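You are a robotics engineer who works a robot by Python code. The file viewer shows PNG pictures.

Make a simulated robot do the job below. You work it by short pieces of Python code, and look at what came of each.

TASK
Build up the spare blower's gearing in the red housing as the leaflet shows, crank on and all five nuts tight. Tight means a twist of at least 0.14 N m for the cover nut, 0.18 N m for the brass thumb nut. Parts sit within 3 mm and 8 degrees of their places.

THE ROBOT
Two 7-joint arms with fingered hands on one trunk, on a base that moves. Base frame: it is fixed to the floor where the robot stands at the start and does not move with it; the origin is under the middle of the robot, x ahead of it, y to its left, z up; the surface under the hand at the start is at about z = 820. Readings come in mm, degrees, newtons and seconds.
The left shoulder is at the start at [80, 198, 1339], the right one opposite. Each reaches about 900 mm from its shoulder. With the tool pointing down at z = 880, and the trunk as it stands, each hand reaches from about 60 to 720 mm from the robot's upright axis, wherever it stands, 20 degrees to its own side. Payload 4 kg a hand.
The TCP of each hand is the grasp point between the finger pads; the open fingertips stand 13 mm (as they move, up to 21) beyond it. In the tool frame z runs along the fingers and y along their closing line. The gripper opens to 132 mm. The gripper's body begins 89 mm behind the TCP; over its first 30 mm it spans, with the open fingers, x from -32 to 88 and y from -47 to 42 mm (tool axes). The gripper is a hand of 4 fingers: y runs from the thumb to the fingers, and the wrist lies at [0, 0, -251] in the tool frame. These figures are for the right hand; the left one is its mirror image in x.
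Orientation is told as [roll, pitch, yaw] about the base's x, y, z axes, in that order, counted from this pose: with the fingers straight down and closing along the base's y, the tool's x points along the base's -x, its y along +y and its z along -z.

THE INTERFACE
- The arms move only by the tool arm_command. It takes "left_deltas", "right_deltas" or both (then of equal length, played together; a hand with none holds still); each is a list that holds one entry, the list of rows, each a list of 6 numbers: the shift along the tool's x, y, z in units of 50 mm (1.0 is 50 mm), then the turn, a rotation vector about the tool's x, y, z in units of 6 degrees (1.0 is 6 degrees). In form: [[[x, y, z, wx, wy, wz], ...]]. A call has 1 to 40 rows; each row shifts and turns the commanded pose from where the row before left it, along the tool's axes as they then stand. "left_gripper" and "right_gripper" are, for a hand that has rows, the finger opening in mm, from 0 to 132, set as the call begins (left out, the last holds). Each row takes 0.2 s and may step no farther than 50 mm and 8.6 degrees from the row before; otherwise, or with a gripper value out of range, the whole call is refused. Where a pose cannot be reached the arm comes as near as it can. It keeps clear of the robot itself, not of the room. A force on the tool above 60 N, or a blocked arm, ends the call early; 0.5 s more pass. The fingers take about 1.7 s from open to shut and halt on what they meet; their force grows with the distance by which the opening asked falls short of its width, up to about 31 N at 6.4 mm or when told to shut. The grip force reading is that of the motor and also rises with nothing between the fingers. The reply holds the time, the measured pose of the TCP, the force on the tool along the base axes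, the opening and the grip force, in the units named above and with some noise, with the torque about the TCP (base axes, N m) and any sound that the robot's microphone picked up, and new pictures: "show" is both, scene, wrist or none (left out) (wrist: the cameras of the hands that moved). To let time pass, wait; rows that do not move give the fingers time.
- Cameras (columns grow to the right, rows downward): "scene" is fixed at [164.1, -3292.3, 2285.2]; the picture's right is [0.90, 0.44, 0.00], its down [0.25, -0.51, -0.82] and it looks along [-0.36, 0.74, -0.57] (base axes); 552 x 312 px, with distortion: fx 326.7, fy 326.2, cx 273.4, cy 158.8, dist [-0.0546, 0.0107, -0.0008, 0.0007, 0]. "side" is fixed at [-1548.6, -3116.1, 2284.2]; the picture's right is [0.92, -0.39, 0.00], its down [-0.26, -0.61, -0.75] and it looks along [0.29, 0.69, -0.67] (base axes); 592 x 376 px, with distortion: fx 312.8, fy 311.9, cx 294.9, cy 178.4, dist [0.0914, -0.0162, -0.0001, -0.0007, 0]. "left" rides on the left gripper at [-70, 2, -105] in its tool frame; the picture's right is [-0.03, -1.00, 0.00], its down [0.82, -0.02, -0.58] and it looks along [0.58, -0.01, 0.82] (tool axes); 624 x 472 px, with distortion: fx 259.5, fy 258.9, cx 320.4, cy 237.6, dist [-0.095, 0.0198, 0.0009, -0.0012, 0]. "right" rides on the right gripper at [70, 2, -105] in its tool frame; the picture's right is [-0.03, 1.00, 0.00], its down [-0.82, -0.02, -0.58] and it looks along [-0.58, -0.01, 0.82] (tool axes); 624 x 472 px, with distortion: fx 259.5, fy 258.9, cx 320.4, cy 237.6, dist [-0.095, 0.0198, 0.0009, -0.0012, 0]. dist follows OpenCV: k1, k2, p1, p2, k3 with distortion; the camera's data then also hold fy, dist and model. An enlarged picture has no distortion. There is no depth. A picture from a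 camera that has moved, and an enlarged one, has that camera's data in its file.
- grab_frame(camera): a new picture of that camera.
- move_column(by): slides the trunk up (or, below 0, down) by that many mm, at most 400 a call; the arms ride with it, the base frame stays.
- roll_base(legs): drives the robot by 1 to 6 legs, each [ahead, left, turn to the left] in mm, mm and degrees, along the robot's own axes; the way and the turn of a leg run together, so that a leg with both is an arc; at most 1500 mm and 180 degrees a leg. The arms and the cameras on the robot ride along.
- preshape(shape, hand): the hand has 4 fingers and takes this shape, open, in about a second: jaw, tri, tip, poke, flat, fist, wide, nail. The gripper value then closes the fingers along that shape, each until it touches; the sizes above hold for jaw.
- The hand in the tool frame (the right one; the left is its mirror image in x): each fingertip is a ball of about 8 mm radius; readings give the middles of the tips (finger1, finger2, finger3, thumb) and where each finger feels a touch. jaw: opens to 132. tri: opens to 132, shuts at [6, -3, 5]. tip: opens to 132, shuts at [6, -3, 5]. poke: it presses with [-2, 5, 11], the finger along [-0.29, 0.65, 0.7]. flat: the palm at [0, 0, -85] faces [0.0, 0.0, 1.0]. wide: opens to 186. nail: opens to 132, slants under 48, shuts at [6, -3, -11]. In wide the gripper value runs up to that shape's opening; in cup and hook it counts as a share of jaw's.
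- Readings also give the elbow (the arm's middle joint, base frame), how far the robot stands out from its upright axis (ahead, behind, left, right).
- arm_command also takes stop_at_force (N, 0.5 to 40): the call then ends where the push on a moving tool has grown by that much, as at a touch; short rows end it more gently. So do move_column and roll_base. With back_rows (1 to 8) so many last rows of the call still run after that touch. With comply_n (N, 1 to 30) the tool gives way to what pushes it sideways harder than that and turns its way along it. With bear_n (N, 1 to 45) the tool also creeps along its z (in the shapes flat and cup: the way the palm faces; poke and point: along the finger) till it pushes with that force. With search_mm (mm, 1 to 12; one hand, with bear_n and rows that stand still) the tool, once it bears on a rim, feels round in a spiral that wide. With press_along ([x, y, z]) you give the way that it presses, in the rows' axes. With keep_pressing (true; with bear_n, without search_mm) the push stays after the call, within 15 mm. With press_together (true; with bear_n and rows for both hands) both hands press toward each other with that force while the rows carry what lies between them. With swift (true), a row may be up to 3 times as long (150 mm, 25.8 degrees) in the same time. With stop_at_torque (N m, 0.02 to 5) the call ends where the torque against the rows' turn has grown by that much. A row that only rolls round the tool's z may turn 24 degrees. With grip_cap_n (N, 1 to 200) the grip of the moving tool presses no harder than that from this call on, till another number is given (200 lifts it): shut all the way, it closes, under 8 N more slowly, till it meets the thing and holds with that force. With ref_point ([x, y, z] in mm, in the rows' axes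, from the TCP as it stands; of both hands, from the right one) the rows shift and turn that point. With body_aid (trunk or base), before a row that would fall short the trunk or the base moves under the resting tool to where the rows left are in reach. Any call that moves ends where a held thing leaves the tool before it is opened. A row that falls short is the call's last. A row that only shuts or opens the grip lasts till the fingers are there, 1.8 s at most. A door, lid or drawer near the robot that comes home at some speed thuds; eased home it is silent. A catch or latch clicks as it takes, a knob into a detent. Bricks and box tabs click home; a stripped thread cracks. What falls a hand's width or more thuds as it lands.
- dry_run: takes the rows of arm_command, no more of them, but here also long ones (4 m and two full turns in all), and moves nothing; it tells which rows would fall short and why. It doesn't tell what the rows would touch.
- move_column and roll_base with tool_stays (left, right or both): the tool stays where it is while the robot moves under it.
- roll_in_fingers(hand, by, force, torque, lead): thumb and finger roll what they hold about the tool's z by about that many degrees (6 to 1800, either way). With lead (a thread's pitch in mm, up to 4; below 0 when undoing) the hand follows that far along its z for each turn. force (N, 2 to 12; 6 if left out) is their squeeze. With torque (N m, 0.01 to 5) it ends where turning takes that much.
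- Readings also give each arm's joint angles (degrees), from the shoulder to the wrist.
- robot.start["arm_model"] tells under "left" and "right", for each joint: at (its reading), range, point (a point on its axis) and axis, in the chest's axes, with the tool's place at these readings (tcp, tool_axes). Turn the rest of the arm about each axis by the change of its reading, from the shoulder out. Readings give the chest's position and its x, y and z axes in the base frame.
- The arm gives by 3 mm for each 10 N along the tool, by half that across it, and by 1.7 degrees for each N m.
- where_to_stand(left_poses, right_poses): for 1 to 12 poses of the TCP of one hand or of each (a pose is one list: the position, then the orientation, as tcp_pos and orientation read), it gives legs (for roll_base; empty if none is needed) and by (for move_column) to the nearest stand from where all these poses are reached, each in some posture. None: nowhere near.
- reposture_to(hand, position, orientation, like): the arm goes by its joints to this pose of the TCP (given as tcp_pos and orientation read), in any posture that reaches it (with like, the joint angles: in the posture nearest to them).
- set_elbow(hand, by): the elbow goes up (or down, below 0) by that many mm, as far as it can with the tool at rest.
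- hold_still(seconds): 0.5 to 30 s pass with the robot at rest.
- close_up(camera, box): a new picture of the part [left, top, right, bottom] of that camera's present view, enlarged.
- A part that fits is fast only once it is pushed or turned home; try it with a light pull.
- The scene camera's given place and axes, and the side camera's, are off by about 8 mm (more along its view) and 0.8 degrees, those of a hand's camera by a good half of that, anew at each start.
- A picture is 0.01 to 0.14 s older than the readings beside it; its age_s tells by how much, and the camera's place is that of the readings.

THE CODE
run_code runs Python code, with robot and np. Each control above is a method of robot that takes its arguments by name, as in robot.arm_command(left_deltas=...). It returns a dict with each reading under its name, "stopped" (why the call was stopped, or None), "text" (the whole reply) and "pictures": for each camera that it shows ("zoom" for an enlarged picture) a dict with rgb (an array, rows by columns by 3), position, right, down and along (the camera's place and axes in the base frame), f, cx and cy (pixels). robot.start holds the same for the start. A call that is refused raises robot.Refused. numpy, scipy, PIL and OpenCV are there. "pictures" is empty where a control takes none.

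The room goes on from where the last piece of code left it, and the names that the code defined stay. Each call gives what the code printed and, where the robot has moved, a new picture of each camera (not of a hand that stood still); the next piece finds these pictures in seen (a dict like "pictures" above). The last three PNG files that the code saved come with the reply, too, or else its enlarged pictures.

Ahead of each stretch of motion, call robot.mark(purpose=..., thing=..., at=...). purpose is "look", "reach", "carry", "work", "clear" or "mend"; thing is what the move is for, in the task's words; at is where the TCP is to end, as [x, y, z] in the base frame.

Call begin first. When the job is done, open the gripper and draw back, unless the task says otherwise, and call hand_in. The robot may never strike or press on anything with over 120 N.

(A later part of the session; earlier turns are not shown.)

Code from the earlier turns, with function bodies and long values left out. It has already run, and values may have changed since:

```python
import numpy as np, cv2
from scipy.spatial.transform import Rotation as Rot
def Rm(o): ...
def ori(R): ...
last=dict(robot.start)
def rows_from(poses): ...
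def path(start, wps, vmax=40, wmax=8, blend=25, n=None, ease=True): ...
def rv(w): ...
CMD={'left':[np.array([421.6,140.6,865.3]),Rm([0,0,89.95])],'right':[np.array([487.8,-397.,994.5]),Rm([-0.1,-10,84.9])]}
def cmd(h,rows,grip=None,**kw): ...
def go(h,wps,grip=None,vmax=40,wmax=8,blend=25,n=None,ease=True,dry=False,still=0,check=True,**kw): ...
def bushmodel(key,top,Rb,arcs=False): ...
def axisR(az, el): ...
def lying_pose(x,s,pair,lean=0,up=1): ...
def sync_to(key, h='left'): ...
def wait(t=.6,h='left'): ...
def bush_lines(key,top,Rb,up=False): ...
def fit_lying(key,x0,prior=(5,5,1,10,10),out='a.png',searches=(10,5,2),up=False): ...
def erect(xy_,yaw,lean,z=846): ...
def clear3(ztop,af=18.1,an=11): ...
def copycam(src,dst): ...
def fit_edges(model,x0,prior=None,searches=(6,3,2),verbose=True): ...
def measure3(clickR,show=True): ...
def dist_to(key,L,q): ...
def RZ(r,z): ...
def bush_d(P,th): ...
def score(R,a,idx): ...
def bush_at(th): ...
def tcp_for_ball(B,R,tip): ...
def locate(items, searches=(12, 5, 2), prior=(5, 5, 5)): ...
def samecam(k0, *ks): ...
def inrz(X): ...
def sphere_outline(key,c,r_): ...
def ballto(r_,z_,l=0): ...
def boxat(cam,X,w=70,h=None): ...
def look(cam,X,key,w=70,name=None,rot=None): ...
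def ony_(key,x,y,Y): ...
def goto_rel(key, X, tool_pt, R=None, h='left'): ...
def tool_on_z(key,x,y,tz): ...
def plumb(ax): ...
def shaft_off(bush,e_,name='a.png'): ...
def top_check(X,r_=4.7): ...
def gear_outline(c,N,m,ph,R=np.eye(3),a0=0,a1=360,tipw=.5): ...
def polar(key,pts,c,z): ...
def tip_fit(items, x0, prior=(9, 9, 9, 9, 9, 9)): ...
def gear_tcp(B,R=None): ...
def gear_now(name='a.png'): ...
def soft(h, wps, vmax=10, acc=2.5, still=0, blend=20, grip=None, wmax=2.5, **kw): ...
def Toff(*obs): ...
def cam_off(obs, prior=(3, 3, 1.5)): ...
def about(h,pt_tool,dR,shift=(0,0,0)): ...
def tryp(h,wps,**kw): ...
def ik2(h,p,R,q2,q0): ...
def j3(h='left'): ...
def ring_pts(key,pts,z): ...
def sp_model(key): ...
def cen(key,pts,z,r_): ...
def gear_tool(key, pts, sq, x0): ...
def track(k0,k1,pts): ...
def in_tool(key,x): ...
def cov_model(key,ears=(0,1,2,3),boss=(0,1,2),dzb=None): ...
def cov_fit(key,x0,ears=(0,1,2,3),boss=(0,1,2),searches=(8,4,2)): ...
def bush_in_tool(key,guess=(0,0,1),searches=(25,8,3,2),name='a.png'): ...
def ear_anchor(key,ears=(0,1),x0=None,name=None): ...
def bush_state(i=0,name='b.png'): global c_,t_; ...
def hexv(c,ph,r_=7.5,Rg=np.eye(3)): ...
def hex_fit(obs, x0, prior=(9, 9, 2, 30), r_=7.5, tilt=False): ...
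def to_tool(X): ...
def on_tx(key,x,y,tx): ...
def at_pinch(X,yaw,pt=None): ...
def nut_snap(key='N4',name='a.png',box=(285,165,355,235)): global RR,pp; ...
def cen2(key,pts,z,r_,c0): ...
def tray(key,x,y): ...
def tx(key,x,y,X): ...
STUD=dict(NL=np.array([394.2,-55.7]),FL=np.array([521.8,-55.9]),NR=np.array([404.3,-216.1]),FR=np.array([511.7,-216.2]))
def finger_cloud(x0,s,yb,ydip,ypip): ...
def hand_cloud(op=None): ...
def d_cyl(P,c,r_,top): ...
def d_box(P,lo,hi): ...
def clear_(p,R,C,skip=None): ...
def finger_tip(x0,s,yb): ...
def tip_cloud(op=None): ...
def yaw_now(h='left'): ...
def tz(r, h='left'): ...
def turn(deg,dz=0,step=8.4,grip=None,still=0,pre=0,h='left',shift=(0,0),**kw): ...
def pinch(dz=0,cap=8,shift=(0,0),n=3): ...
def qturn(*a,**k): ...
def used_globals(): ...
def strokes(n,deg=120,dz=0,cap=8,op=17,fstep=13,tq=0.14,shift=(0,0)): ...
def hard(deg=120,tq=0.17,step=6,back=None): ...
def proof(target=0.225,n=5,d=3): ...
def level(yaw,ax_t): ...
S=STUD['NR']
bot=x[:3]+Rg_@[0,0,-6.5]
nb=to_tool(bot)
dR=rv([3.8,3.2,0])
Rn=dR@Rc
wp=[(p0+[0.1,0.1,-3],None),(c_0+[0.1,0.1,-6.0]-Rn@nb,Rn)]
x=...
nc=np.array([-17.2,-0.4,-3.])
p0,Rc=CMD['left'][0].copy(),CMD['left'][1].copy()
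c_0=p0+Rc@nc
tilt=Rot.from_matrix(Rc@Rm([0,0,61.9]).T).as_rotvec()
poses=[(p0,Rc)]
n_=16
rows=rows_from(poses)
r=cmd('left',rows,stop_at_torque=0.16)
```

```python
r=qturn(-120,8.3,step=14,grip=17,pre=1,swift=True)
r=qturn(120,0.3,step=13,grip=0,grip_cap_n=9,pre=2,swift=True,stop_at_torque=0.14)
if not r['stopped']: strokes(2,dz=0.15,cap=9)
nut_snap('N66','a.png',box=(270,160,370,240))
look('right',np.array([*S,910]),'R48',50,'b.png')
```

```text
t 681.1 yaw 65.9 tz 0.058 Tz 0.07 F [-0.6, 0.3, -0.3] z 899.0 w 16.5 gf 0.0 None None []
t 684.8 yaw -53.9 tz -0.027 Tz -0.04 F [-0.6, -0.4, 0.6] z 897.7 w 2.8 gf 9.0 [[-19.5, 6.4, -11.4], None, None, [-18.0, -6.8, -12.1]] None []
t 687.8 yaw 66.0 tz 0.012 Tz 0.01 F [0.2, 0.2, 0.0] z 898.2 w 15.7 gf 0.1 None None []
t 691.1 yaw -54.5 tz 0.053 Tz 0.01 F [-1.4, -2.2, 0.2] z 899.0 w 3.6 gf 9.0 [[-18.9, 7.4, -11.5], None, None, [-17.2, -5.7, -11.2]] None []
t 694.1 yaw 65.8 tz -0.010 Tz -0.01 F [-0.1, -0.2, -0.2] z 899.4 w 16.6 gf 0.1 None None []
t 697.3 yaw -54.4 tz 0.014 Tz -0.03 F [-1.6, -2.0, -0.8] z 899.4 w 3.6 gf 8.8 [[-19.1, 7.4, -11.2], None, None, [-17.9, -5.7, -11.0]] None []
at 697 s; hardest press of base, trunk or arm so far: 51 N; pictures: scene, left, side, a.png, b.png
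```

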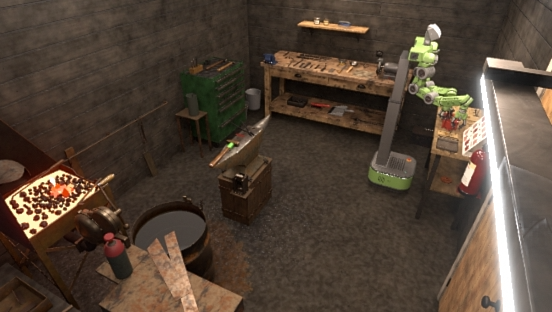

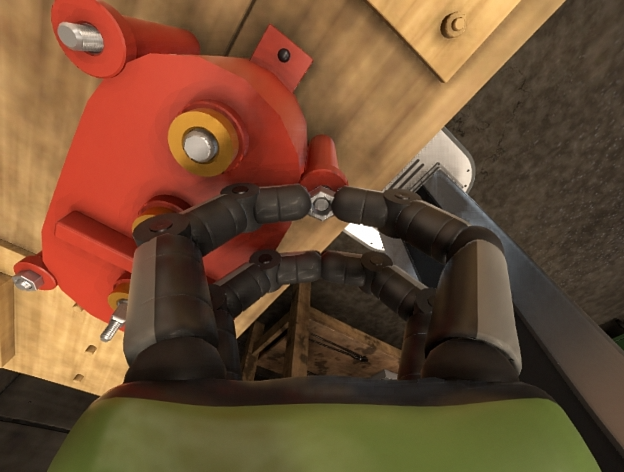

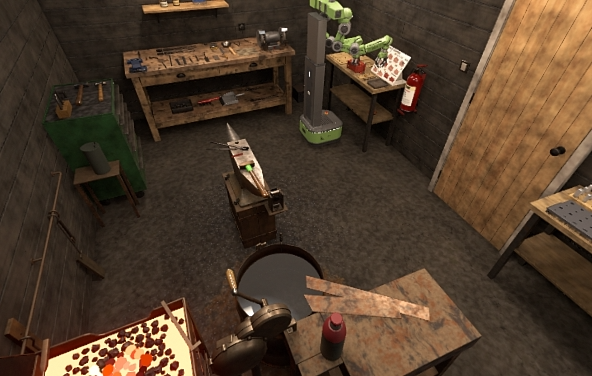

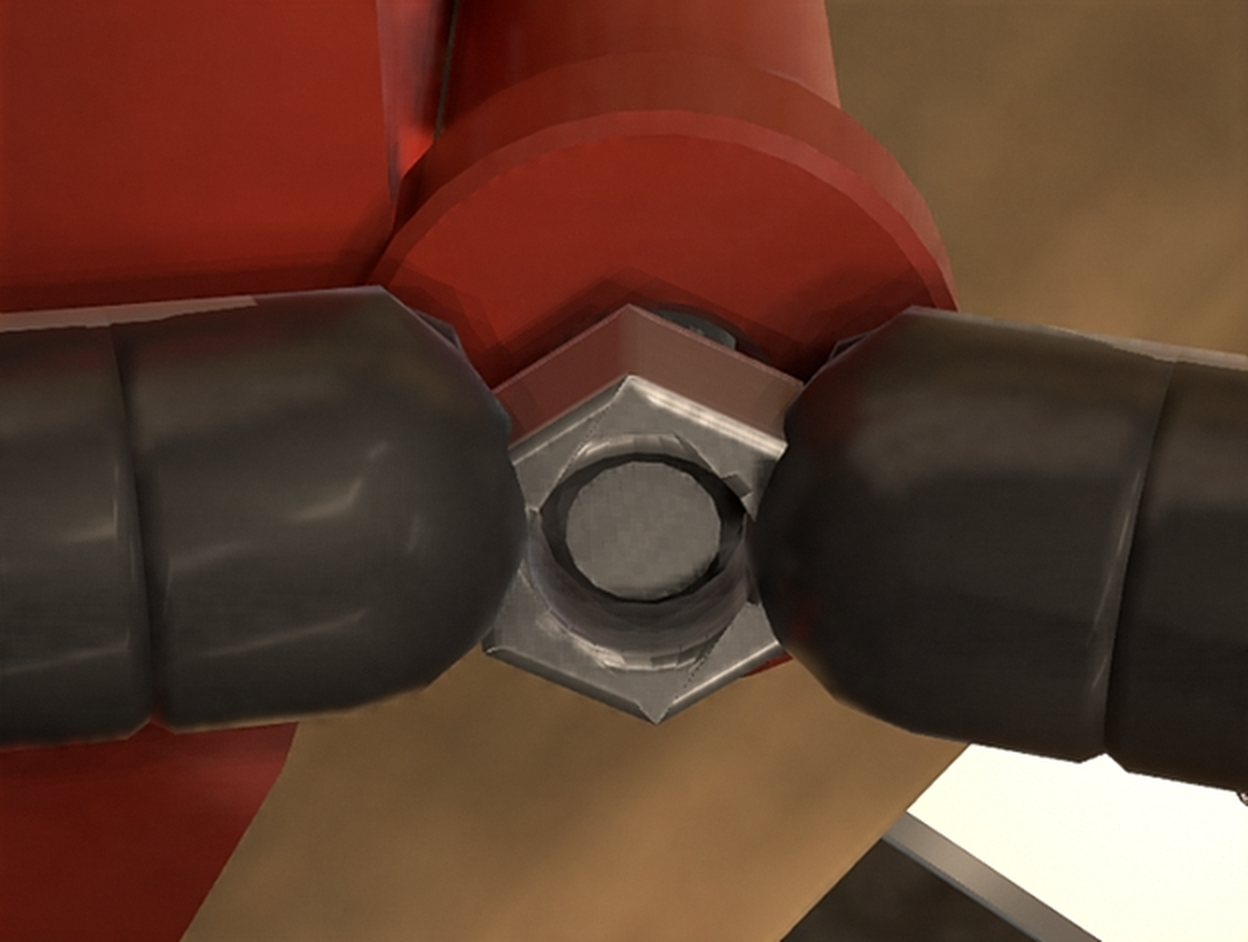

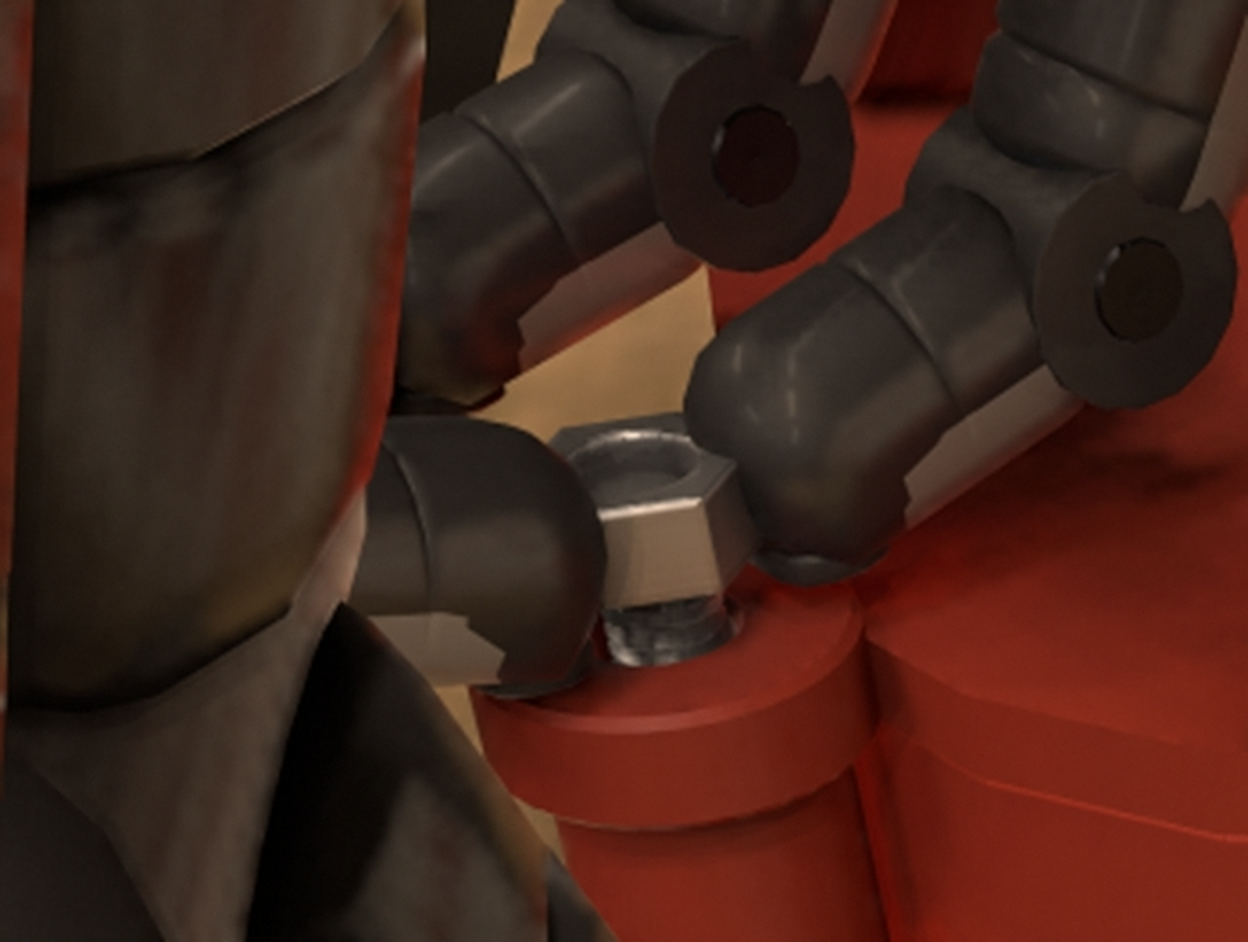

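```python
ok=strokes(6,dz=0.15,cap=10,shift=(-0.3,-0.4))
nut_snap('N67','c.png',box=(270,160,370,240))
if ok: ok=strokes(3,dz=0.25,cap=14)
nut_snap('N68','a.png',box=(270,160,370,240))
look('right',np.array([*S,910]),'R49',50,'b.png')
```

```text
t 700.3 yaw 65.9 tz 0.026 Tz 0.01 F [0.5, -1.0, -0.2] z 900.7 w 17.0 gf 0.1 None None []
t 703.6 yaw -54.4 tz 0.017 Tz -0.01 F [-2.0, 0.2, -0.1] z 900.3 w 3.5 gf 10.7 [[-19.2, 7.4, -11.2], None, None, [-17.9, -6.7, -11.0]] None []
t 706.6 yaw 66.2 tz 0.000 Tz 0.0 F [0.3, 0.6, -0.4] z 899.9 w 16.3 gf 0.1 None None []
t 709.8 yaw -54.2 tz 0.036 Tz 0.01 F [-2.4, 0.9, -0.6] z 899.5 w 3.7 gf 9.5 [[-18.7, 6.8, -11.7], None, None, [-17.7, -7.2, -11.2]] None []
t 712.8 yaw 66.0 tz -0.002 Tz -0.01 F [0.5, 0.0, -0.2] z 901.1 w 17.0 gf 0.1 None None []
t 716.1 yaw -54.4 tz 0.036 Tz 0.03 F [-1.2, 1.1, 0.0] z 898.9 w 4.5 gf 10.2 [[-19.5, 6.9, -10.9], None, None, [-16.6, -7.3, -10.2]] None []
t 719.3 yaw 66.0 tz 0.017 Tz 0.01 F [0.2, -0.5, -0.2] z 900.7 w 17.1 gf 0.0 None None []
t 722.7 yaw -54.3 tz 0.005 Tz -0.03 F [-2.5, 0.2, 0.3] z 898.4 w 4.1 gf 9.7 [[-19.5, 6.9, -8.7], None, None, [-17.8, -6.1, -9.9]] None []
t 725.7 yaw 66.0 tz -0.039 Tz -0.03 F [-0.6, -0.1, -0.8] z 900.1 w 16.7 gf 0.0 None None []
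t 729.1 yaw -54.5 tz 0.028 Tz 0.0 F [-1.9, 0.0, -0.3] z 899.7 w 4.0 gf 10.1 [[-19.1, 7.1, -8.4], None, None, [-16.6, -6.6, -9.4]] None []
t 732.1 yaw 65.8 tz 0.021 Tz 0.04 F [-1.0, 0.3, -0.1] z 899.1 w 16.2 gf 0.0 None None []
t 735.4 yaw -54.2 tz 0.029 Tz 0.06 F [0.4, 2.4, 0.0] z 899.0 w 3.7 gf 9.7 [[-19.1, 7.4, -9.9], None, None, [-18.0, -7.5, -8.8]] None []
t 738.5 yaw 66.1 tz 0.011 Tz 0.01 F [-0.1, -0.4, -0.1] z 899.6 w 16.8 gf 0.1 None None []
t 742.0 yaw -54.3 tz 0.054 Tz 0.03 F [-2.6, 1.4, 0.8] z 900.6 w 3.5 gf 14.0 [[-20.3, 6.0, -6.6], None, None, [-18.4, -7.2, -6.1]] None []
t 745.0 yaw 66.0 tz -0.024 Tz -0.02 F [-0.4, -0.3, -0.3] z 900.5 w 16.6 gf 0.0 None None []
t 748.4 yaw -54.4 tz -0.027 Tz -0.03 F [-3.0, 3.9, 2.1] z 900.0 w 4.0 gf 14.3 [[-19.8, 6.0, -4.6], None, None, [-18.8, -7.5, -6.3]] None []
t 752.2 yaw 65.8 tz -0.003 Tz -0.01 F [0.4, 0.0, 0.0] z 900.5 w 16.4 gf 0.1 None None []
t 755.6 yaw -54.4 tz 0.016 Tz 0.06 F [1.1, 2.7, 3.7] z 901.4 w 3.6 gf 14.4 [[-18.3, 6.7, -4.8], None, None, [-17.2, -7.0, -4.2]] None []
at 756 s; hardest press of base, trunk or arm so far: 51 N; pictures: scene, side, c.png, a.png, b.png
```

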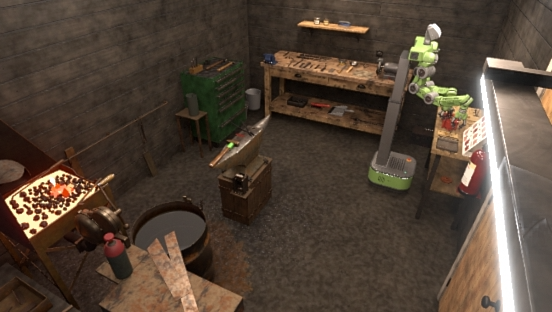

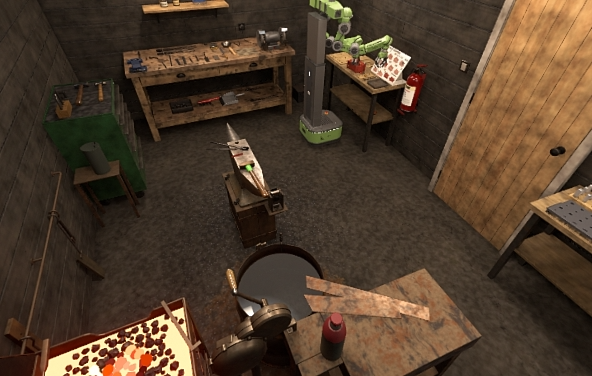

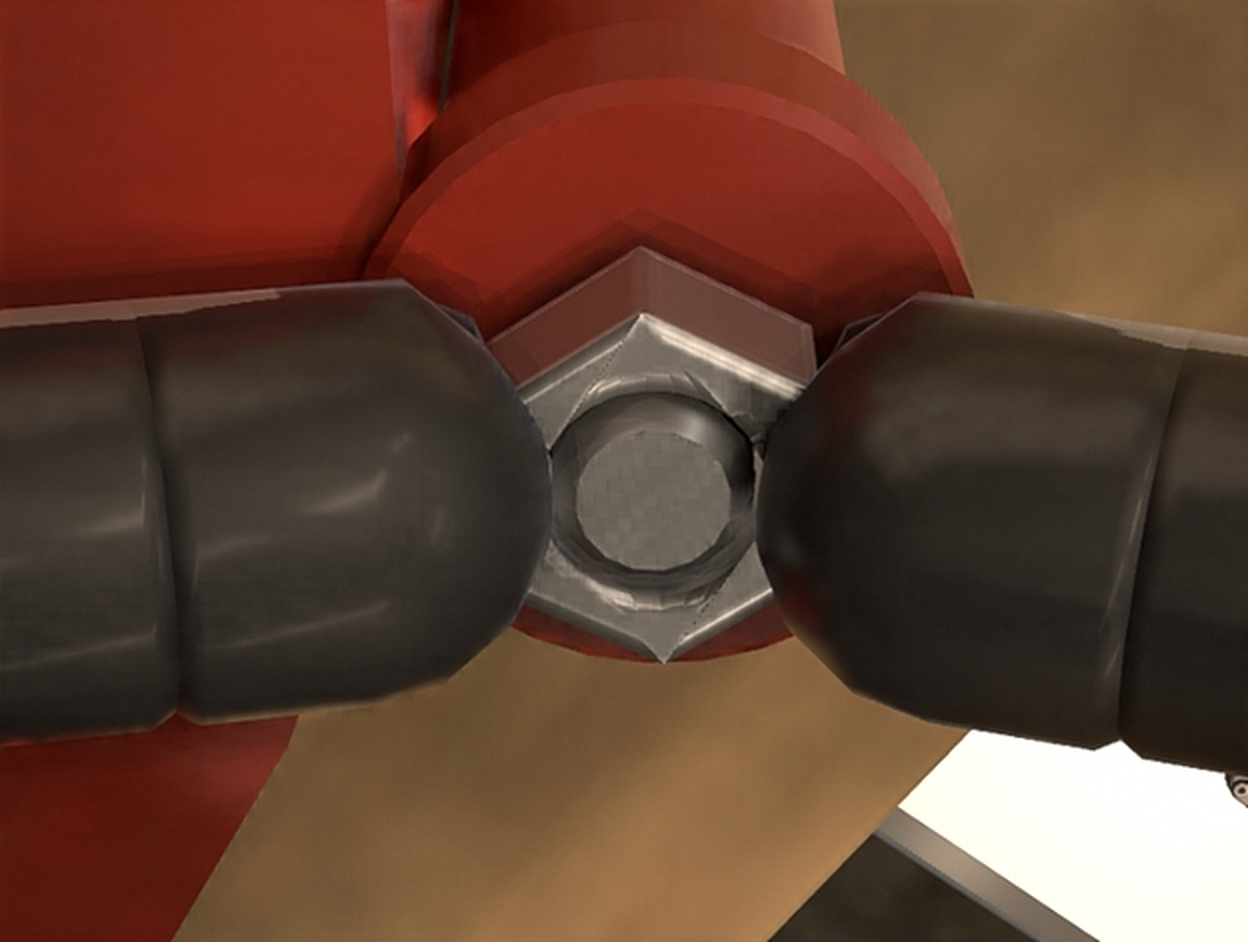

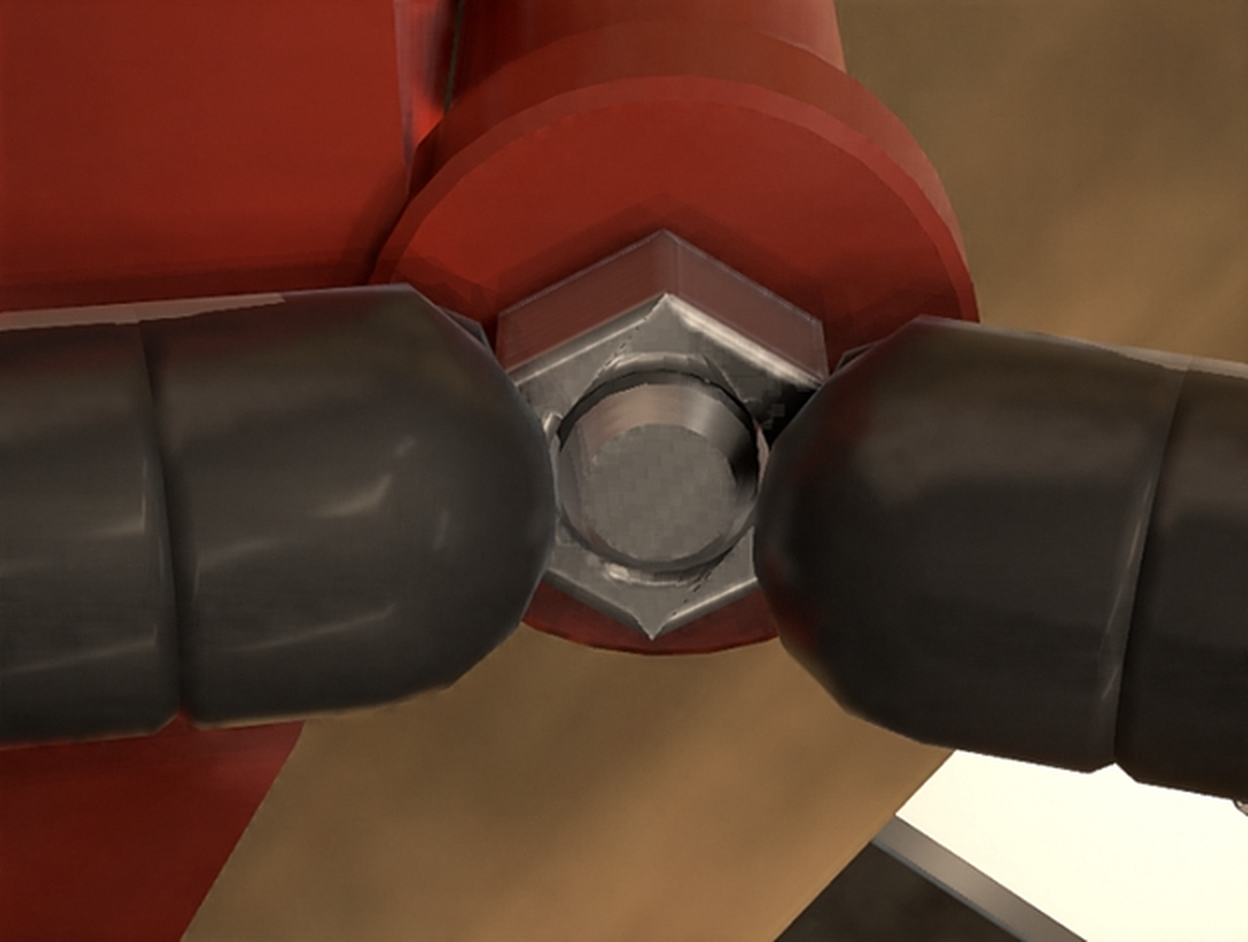

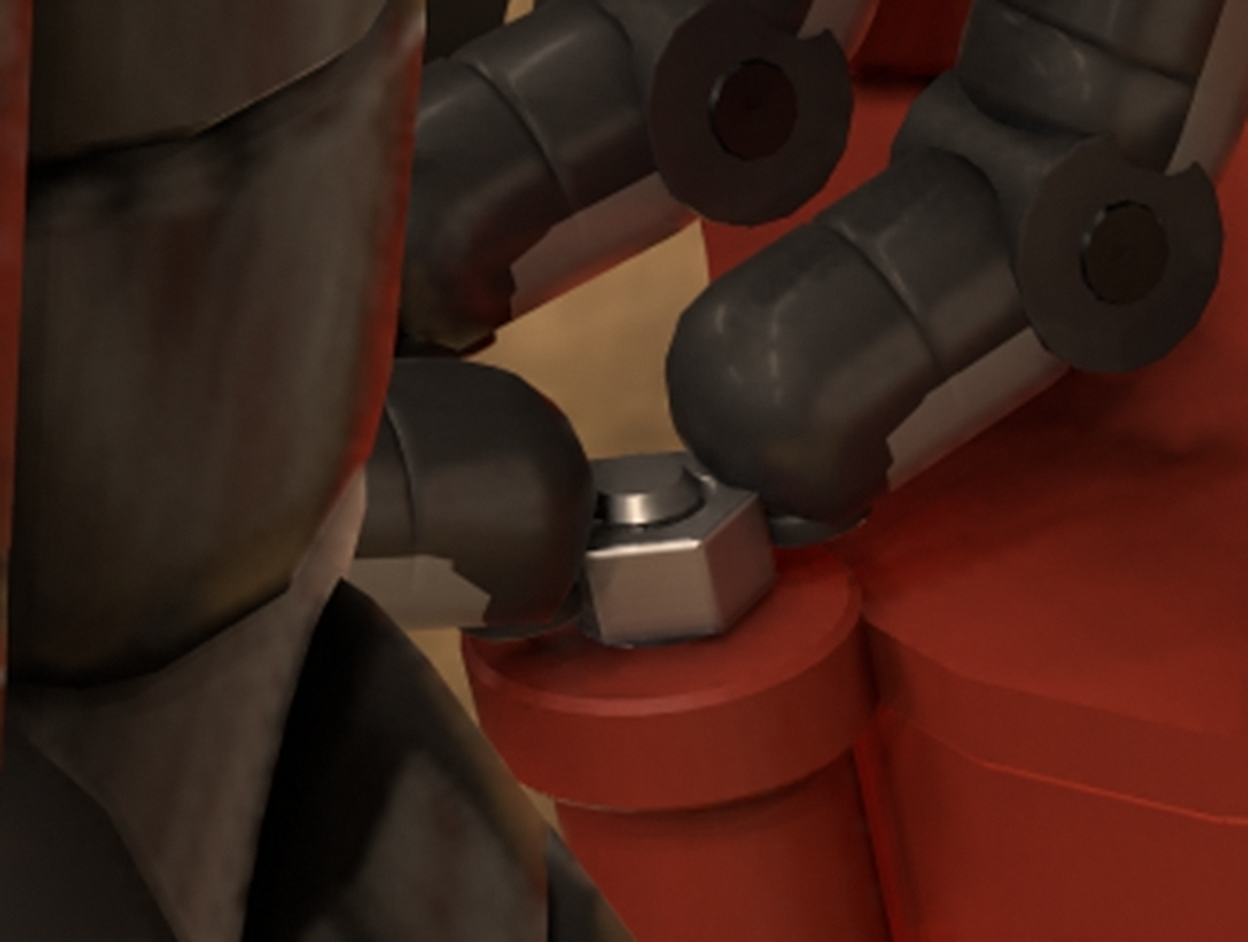

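```python
r=qturn(-120,2.2,step=18,grip=17,pre=1,swift=True,shift=(-0.2,0.3))
r=qturn(120,0.2,step=13,grip=0,grip_cap_n=14,pre=2,swift=True,stop_at_torque=0.14)
if not r['stopped']: r=hard(120,0.19,step=6)
nut_snap('N69','a.png',box=(270,160,370,240))
look('right',np.array([*S,910]),'R50',50,'b.png')
```

```text
t 759.5 yaw 66.0 tz -0.010 Tz -0.01 F [0.3, 0.7, -0.1] z 897.5 w 17.2 gf 0.0 None None []
t 762.7 yaw -54.1 tz -0.043 Tz 0.01 F [2.6, 1.4, 3.5] z 897.2 w 2.7 gf 13.7 [[-19.3, 6.7, -4.5], None, None, [-18.1, -7.1, -4.0]] None []
t 765.9 yaw 65.8 tz -0.010 Tz 0.0 F [-0.5, 0.3, 0.7] z 897.4 w 17.5 gf 0.1 None None []
t 771.2 yaw -54.6 tz 0.040 Tz 0.08 F [3.6, -1.2, 0.4] z 897.0 w 2.7 gf 31.3 [[-16.2, 5.6, -5.4], None, None, [-16.7, -7.1, -6.1]] None []
at 771 s; hardest press of base, trunk or arm so far: 51 N; pictures: scene, left, side, a.png, b.png
```

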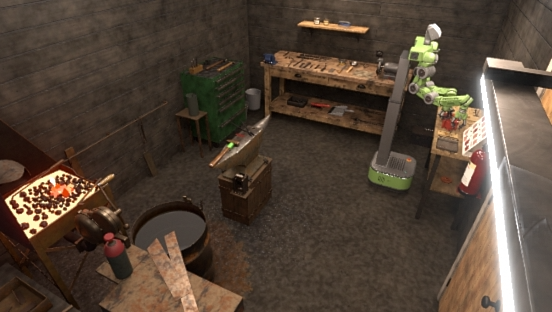

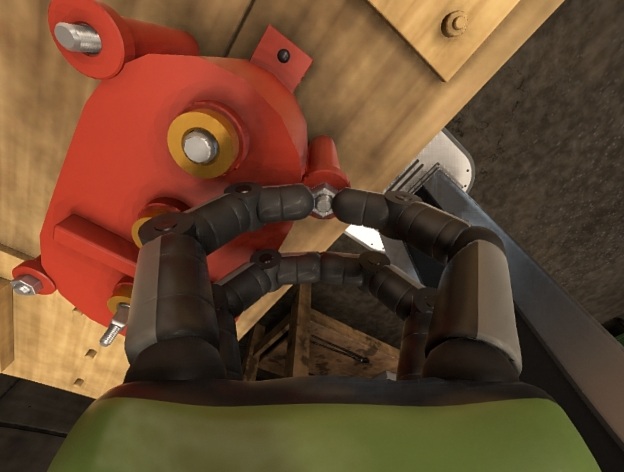

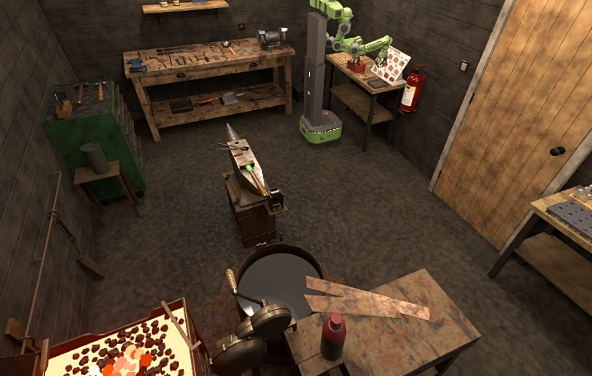

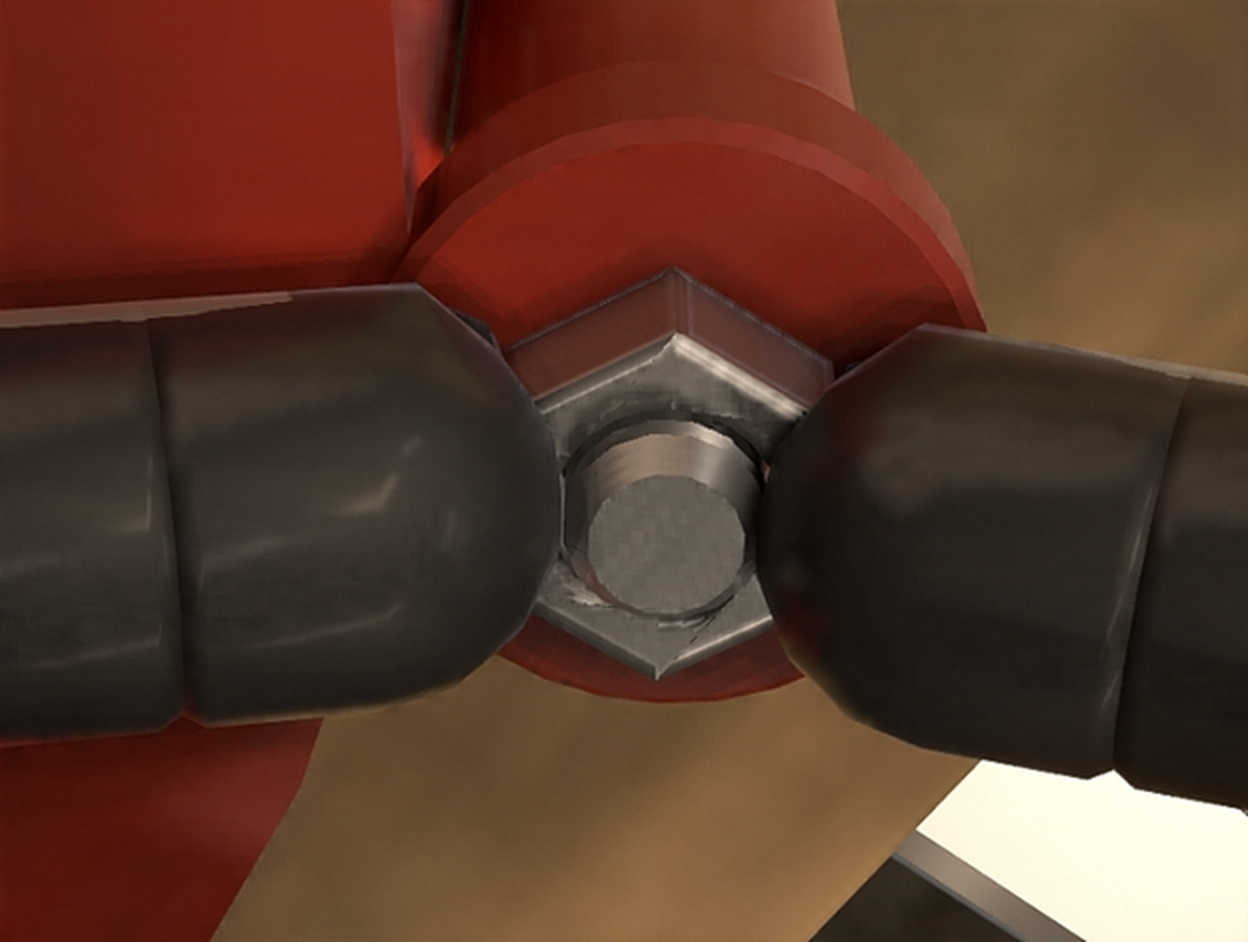

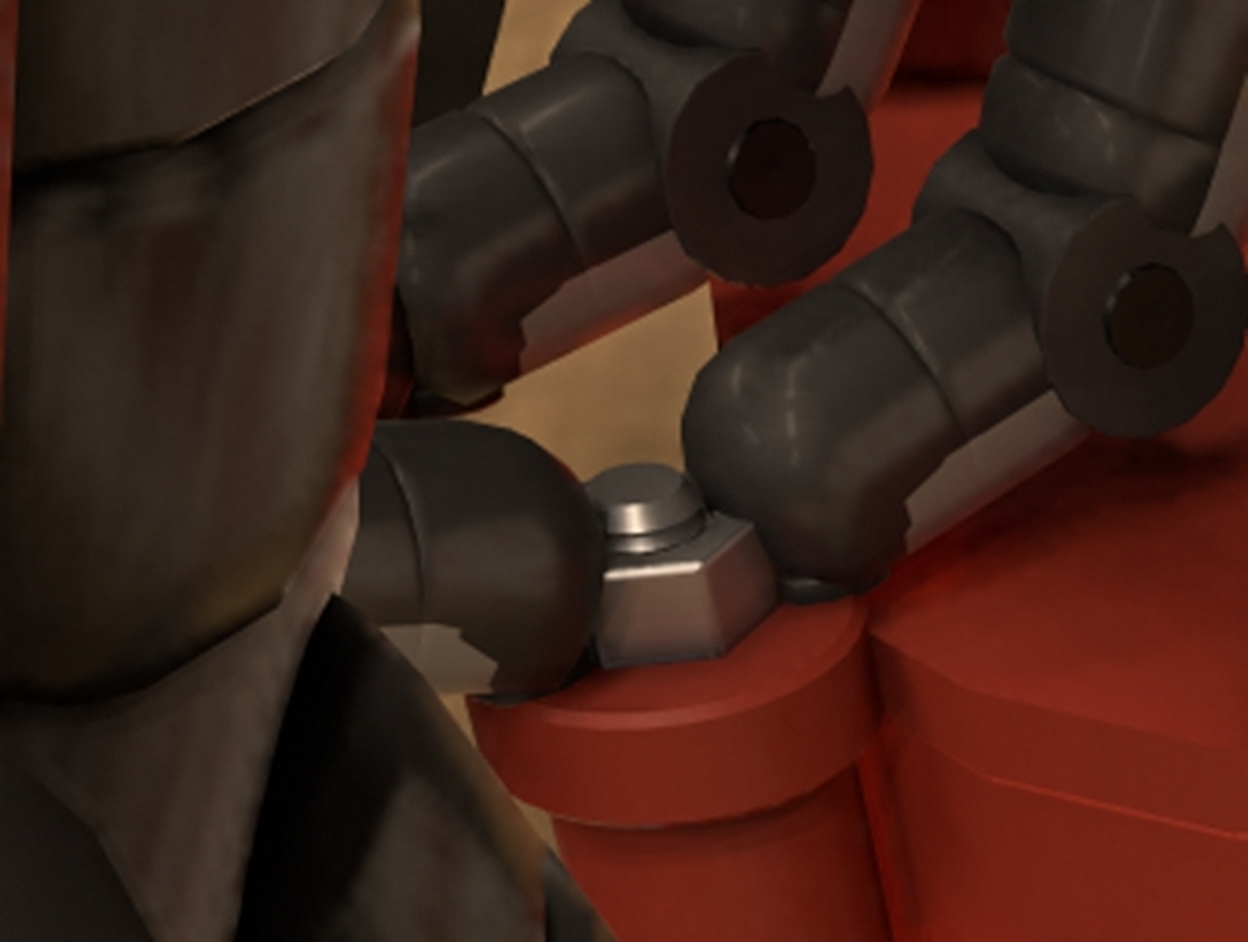

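```python
r=hard(120,0.20,step=4)
if r['stopped']: print(proof(0.215,5,3))
nut_snap('N70','a.png',box=(270,160,370,240))
```

```text
t 774.4 yaw 66.0 tz -0.003 Tz 0.01 F [-0.6, 0.4, -0.3] z 898.7 w 17.2 gf 0.0 None None []
t 778.7 yaw 22.0 tz 0.006 Tz 0.02 F [-1.3, 0.3, 1.4] z 900.0 w 1.3 gf 30.1 [[-19.0, 7.4, -2.1], None, None, [-15.4, -6.6, -5.1]] stopped in row 16 (left hand): the torque grew by the amount asked; the commanded pose is now the measured one []
t 779.6 yaw 19.1 tz 0.065 Tz 0.03 F [-0.7, -2.3, 1.6] z 901.1 w 1.3 gf 31.2 [[-20.5, 7.0, -2.2], None, None, [-16.4, -5.2, -4.9]] None []
t 780.2 yaw 16.1 tz 0.031 Tz 0.03 F [2.0, 0.5, 1.9] z 899.3 w 1.3 gf 30.6 [[-19.0, 6.8, -1.9], None, None, [-15.6, -6.0, -4.7]] None []
t 780.8 yaw 13.0 tz 0.083 Tz 0.05 F [0.3, -1.8, 1.7] z 899.8 w 1.3 gf 31.1 [[-20.3, 7.0, -2.3], None, None, [-16.0, -6.2, -3.4]] None []
t 781.4 yaw 10.2 tz 0.071 Tz 0.03 F [-0.6, -2.4, 0.1] z 899.3 w 1.1 gf 31.3 [[-20.2, 6.3, -2.7], None, None, [-16.1, -5.8, -4.4]] None []
t 782.1 yaw 7.0 tz 0.102 Tz 0.07 F [-1.2, -1.9, 2.1] z 900.2 w 1.0 gf 30.7 [[-20.3, 7.1, -2.2], None, None, [-15.8, -6.1, -3.9]] None []
False
at 782 s; hardest press of base, trunk or arm so far: 51 N; pictures: scene, left, side, a.png
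```

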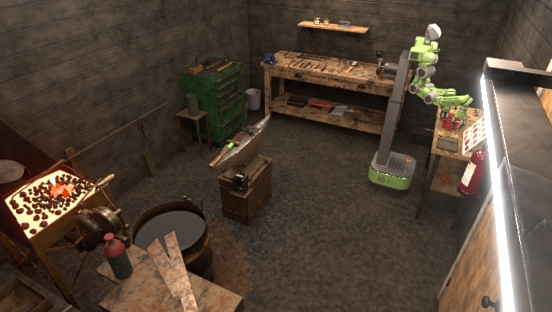

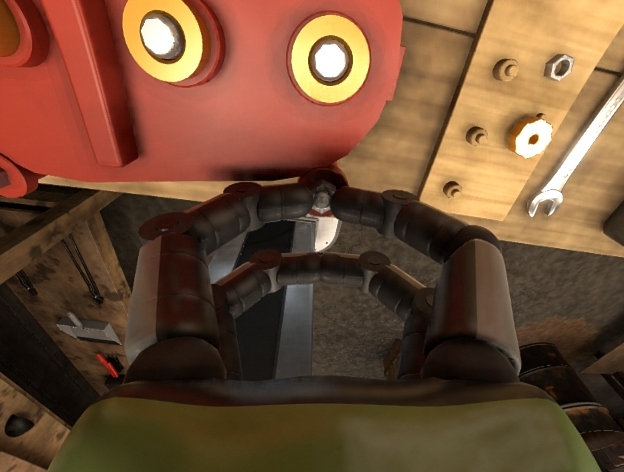

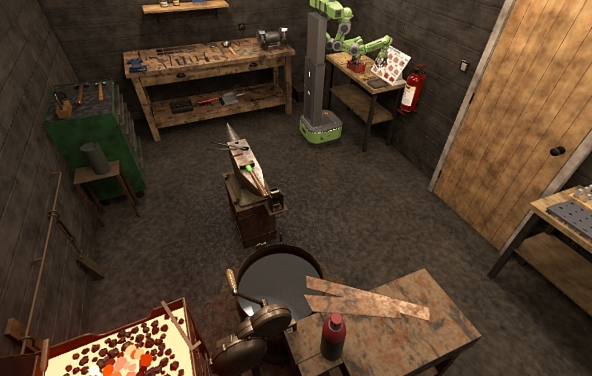

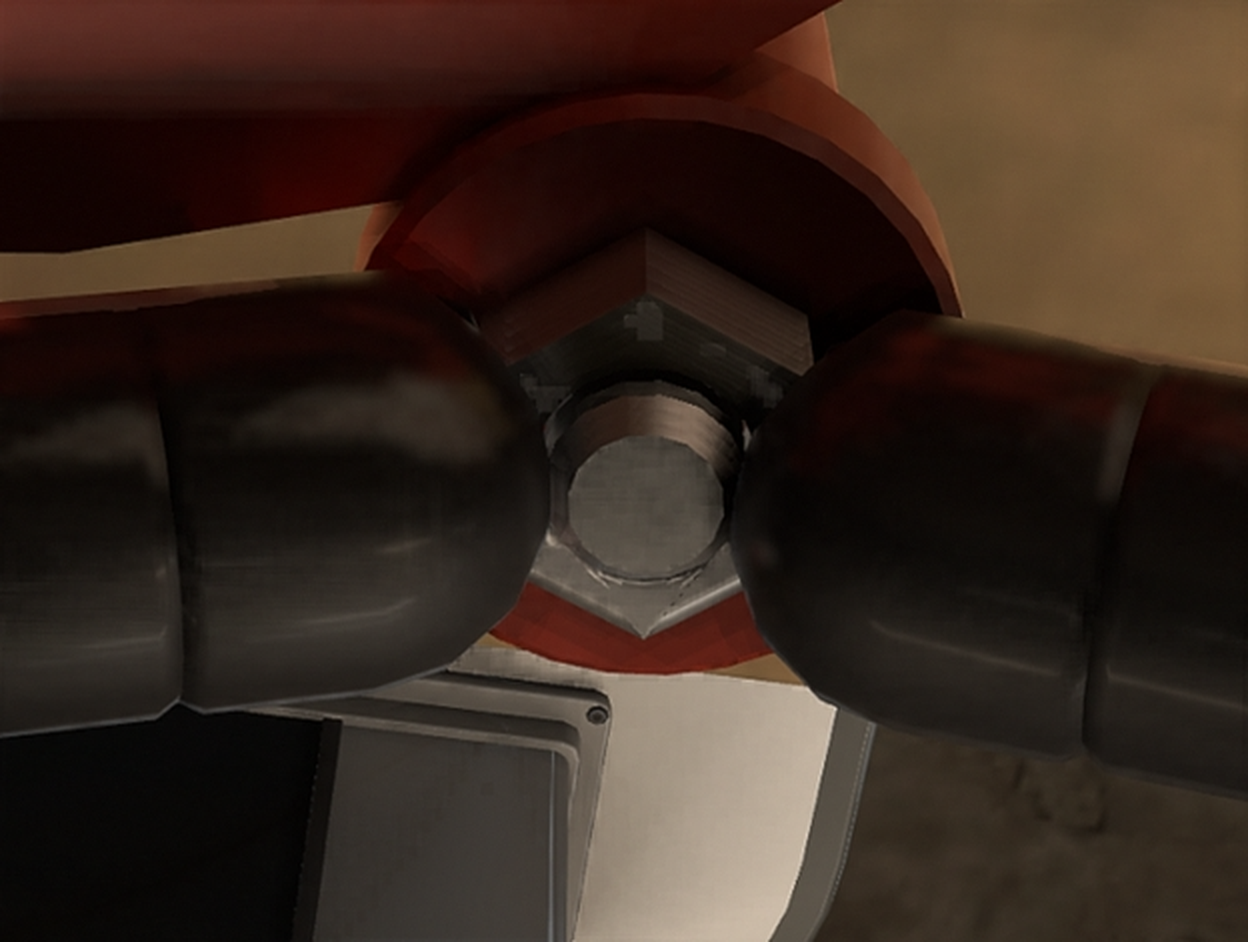

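```python
r=qturn(12,0,step=4)
print(proof(0.22,5,4))
nut_snap('N71','a.png',box=(270,160,370,240))
```

```text
t 783.0 yaw -4.7 tz 0.150 Tz 0.13 F [0.6, -1.2, 2.6] z 899.9 w 1.1 gf 30.8 [[-20.2, 7.3, -1.5], None, None, [-16.2, -5.8, -3.9]] None []
t 783.7 yaw -8.7 tz 0.196 Tz 0.22 F [-1.3, 1.6, 1.6] z 899.6 w 1.1 gf 31.1 [[-22.2, 7.0, -1.7], None, None, [-16.6, -6.4, -4.0]] None []
t 784.4 yaw -12.5 tz 0.192 Tz 0.18 F [0.0, -0.7, 1.4] z 899.4 w 1.1 gf 30.7 [[-21.5, 7.1, -1.6], None, None, [-15.9, -6.2, -4.0]] None []
t 785.2 yaw -16.7 tz 0.337 Tz 0.33 F [0.2, -0.5, 1.7] z 899.7 w 1.1 gf 30.9 [[-22.2, 7.1, -2.4], None, None, [-15.9, -5.9, -4.2]] None []
   again tz 0.256 [-1.62, -0.78, 2.03]
True
at 786 s; hardest press of base, trunk or arm so far: 51 N; pictures: scene, left, side, a.png
```

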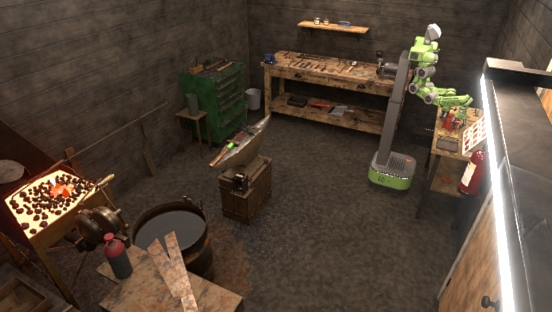

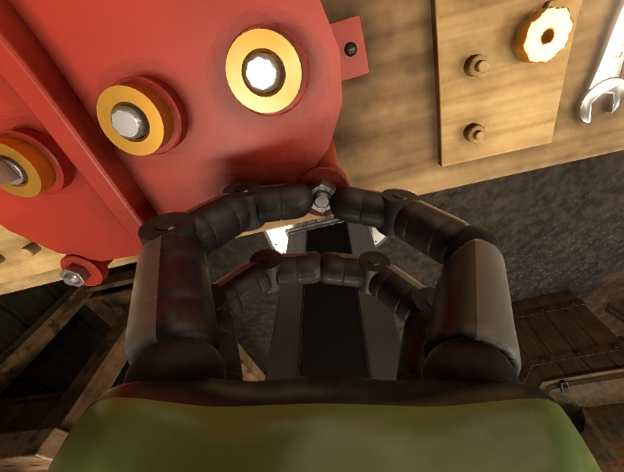

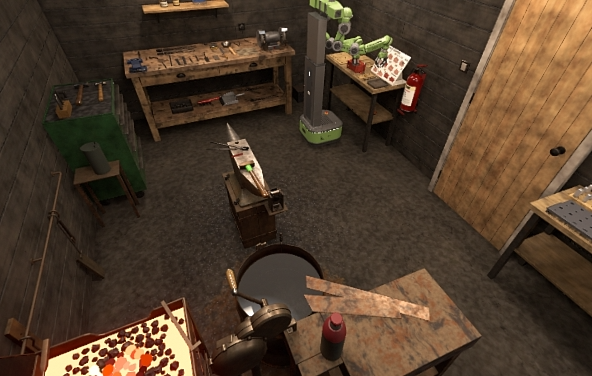

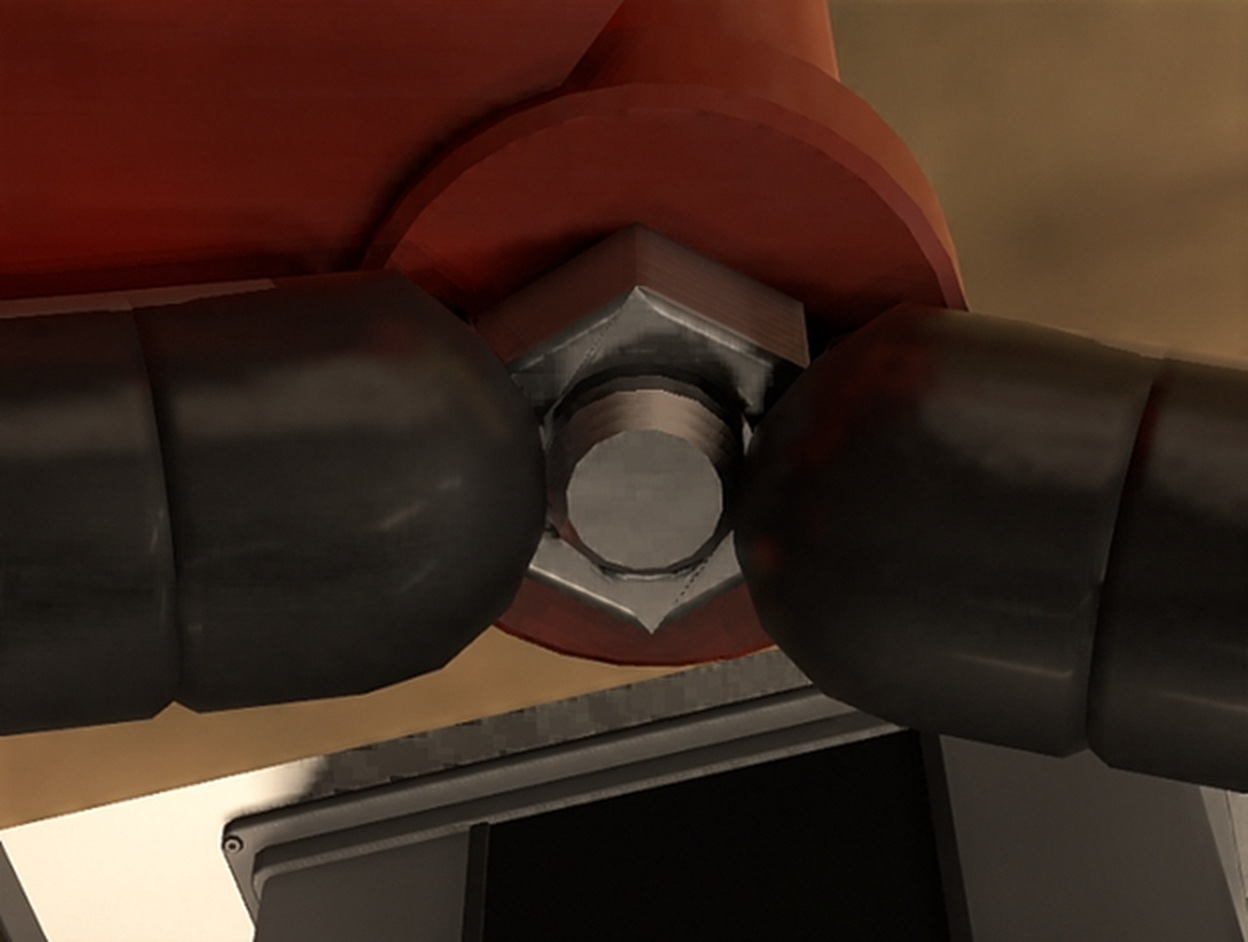

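```python
N4=np.array([482.6,-356.8])
robot.mark(purpose='reach',thing='cover nut (fourth, flat on the board)',at=[498.5,-365.3,826])
p0=CMD['left'][0].copy()
wp=[(p0+[0,0,28],None),(p0+[12,-30,42],Rm([0,0,10])),([480,-350,920],Rm([0,0,135])),at_pinch([*N4,885],152),at_pinch([*N4,850],152)]
P_=path(CMD['left'],wp,8,8,14);print(min(clear_(a,b,hand_cloud(19),'NR') for a,b in P_[4:]));print(tryp('left',wp,vmax=30,blend=14))
cmd('left',[[0.]*6],grip=19,grip_cap_n=5)
go('left',wp,vmax=30,wmax=8.3,blend=14,still=2)
nut_snap('N72','a.png',box=(250,110,410,230))
```

```text
31.57123148838
(25, 'every row is in reach')
t 786.9 stop: None | left [385.8, -211.9, 899.1] [0.0, -0.3, -17.0] F [-0.4, 0.8, -0.1] T [-0.01, 0.0, -0.03] w 18.4 gf 0.1
   > left_mean force: [-1.01, 0.11, 1.3]
   > right_mean force: [-0.19, 0.09, 0.25]
   > hardest press of base, trunk or arm so far: 51 N
   > stops so far: 4
   cmd [ 386.57 -211.15  894.57] [  0.   0. -17.] cam [ 386.51 -210.65  897.82] tips [[-18.1, 18.7, -10.4], [17.7, 17.0, -9.9], [18.2, -17.3, -10.5], [-18.2, -17.6, -11.3]]
t 792.2 stop: None | left [499.1, -366.8, 854.0] [0.2, 0.4, 152.1] F [-0.6, 1.2, -0.5] T [0.0, 0.0, 0.0] w 18.5 gf 0.1
   > left_mean force: [0.08, -0.25, -0.22]
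   > right_mean force: [-0.48, -0.06, -0.13]
   > hardest press of base, trunk or arm so far: 51 N
   > stops so far: 4
   cmd [ 498.35 -365.52  850.  ] [  0.   0. 152.] cam [ 497.97 -366.83  855.52] tips [[-18.1, 18.7, -10.4], [17.7, 17.0, -9.9], [18.2, -17.3, -10.5], [-18.2, -17.6, -11.3]]
at 792 s; hardest press of base, trunk or arm so far: 51 N; pictures: scene, left, side, a.png
```

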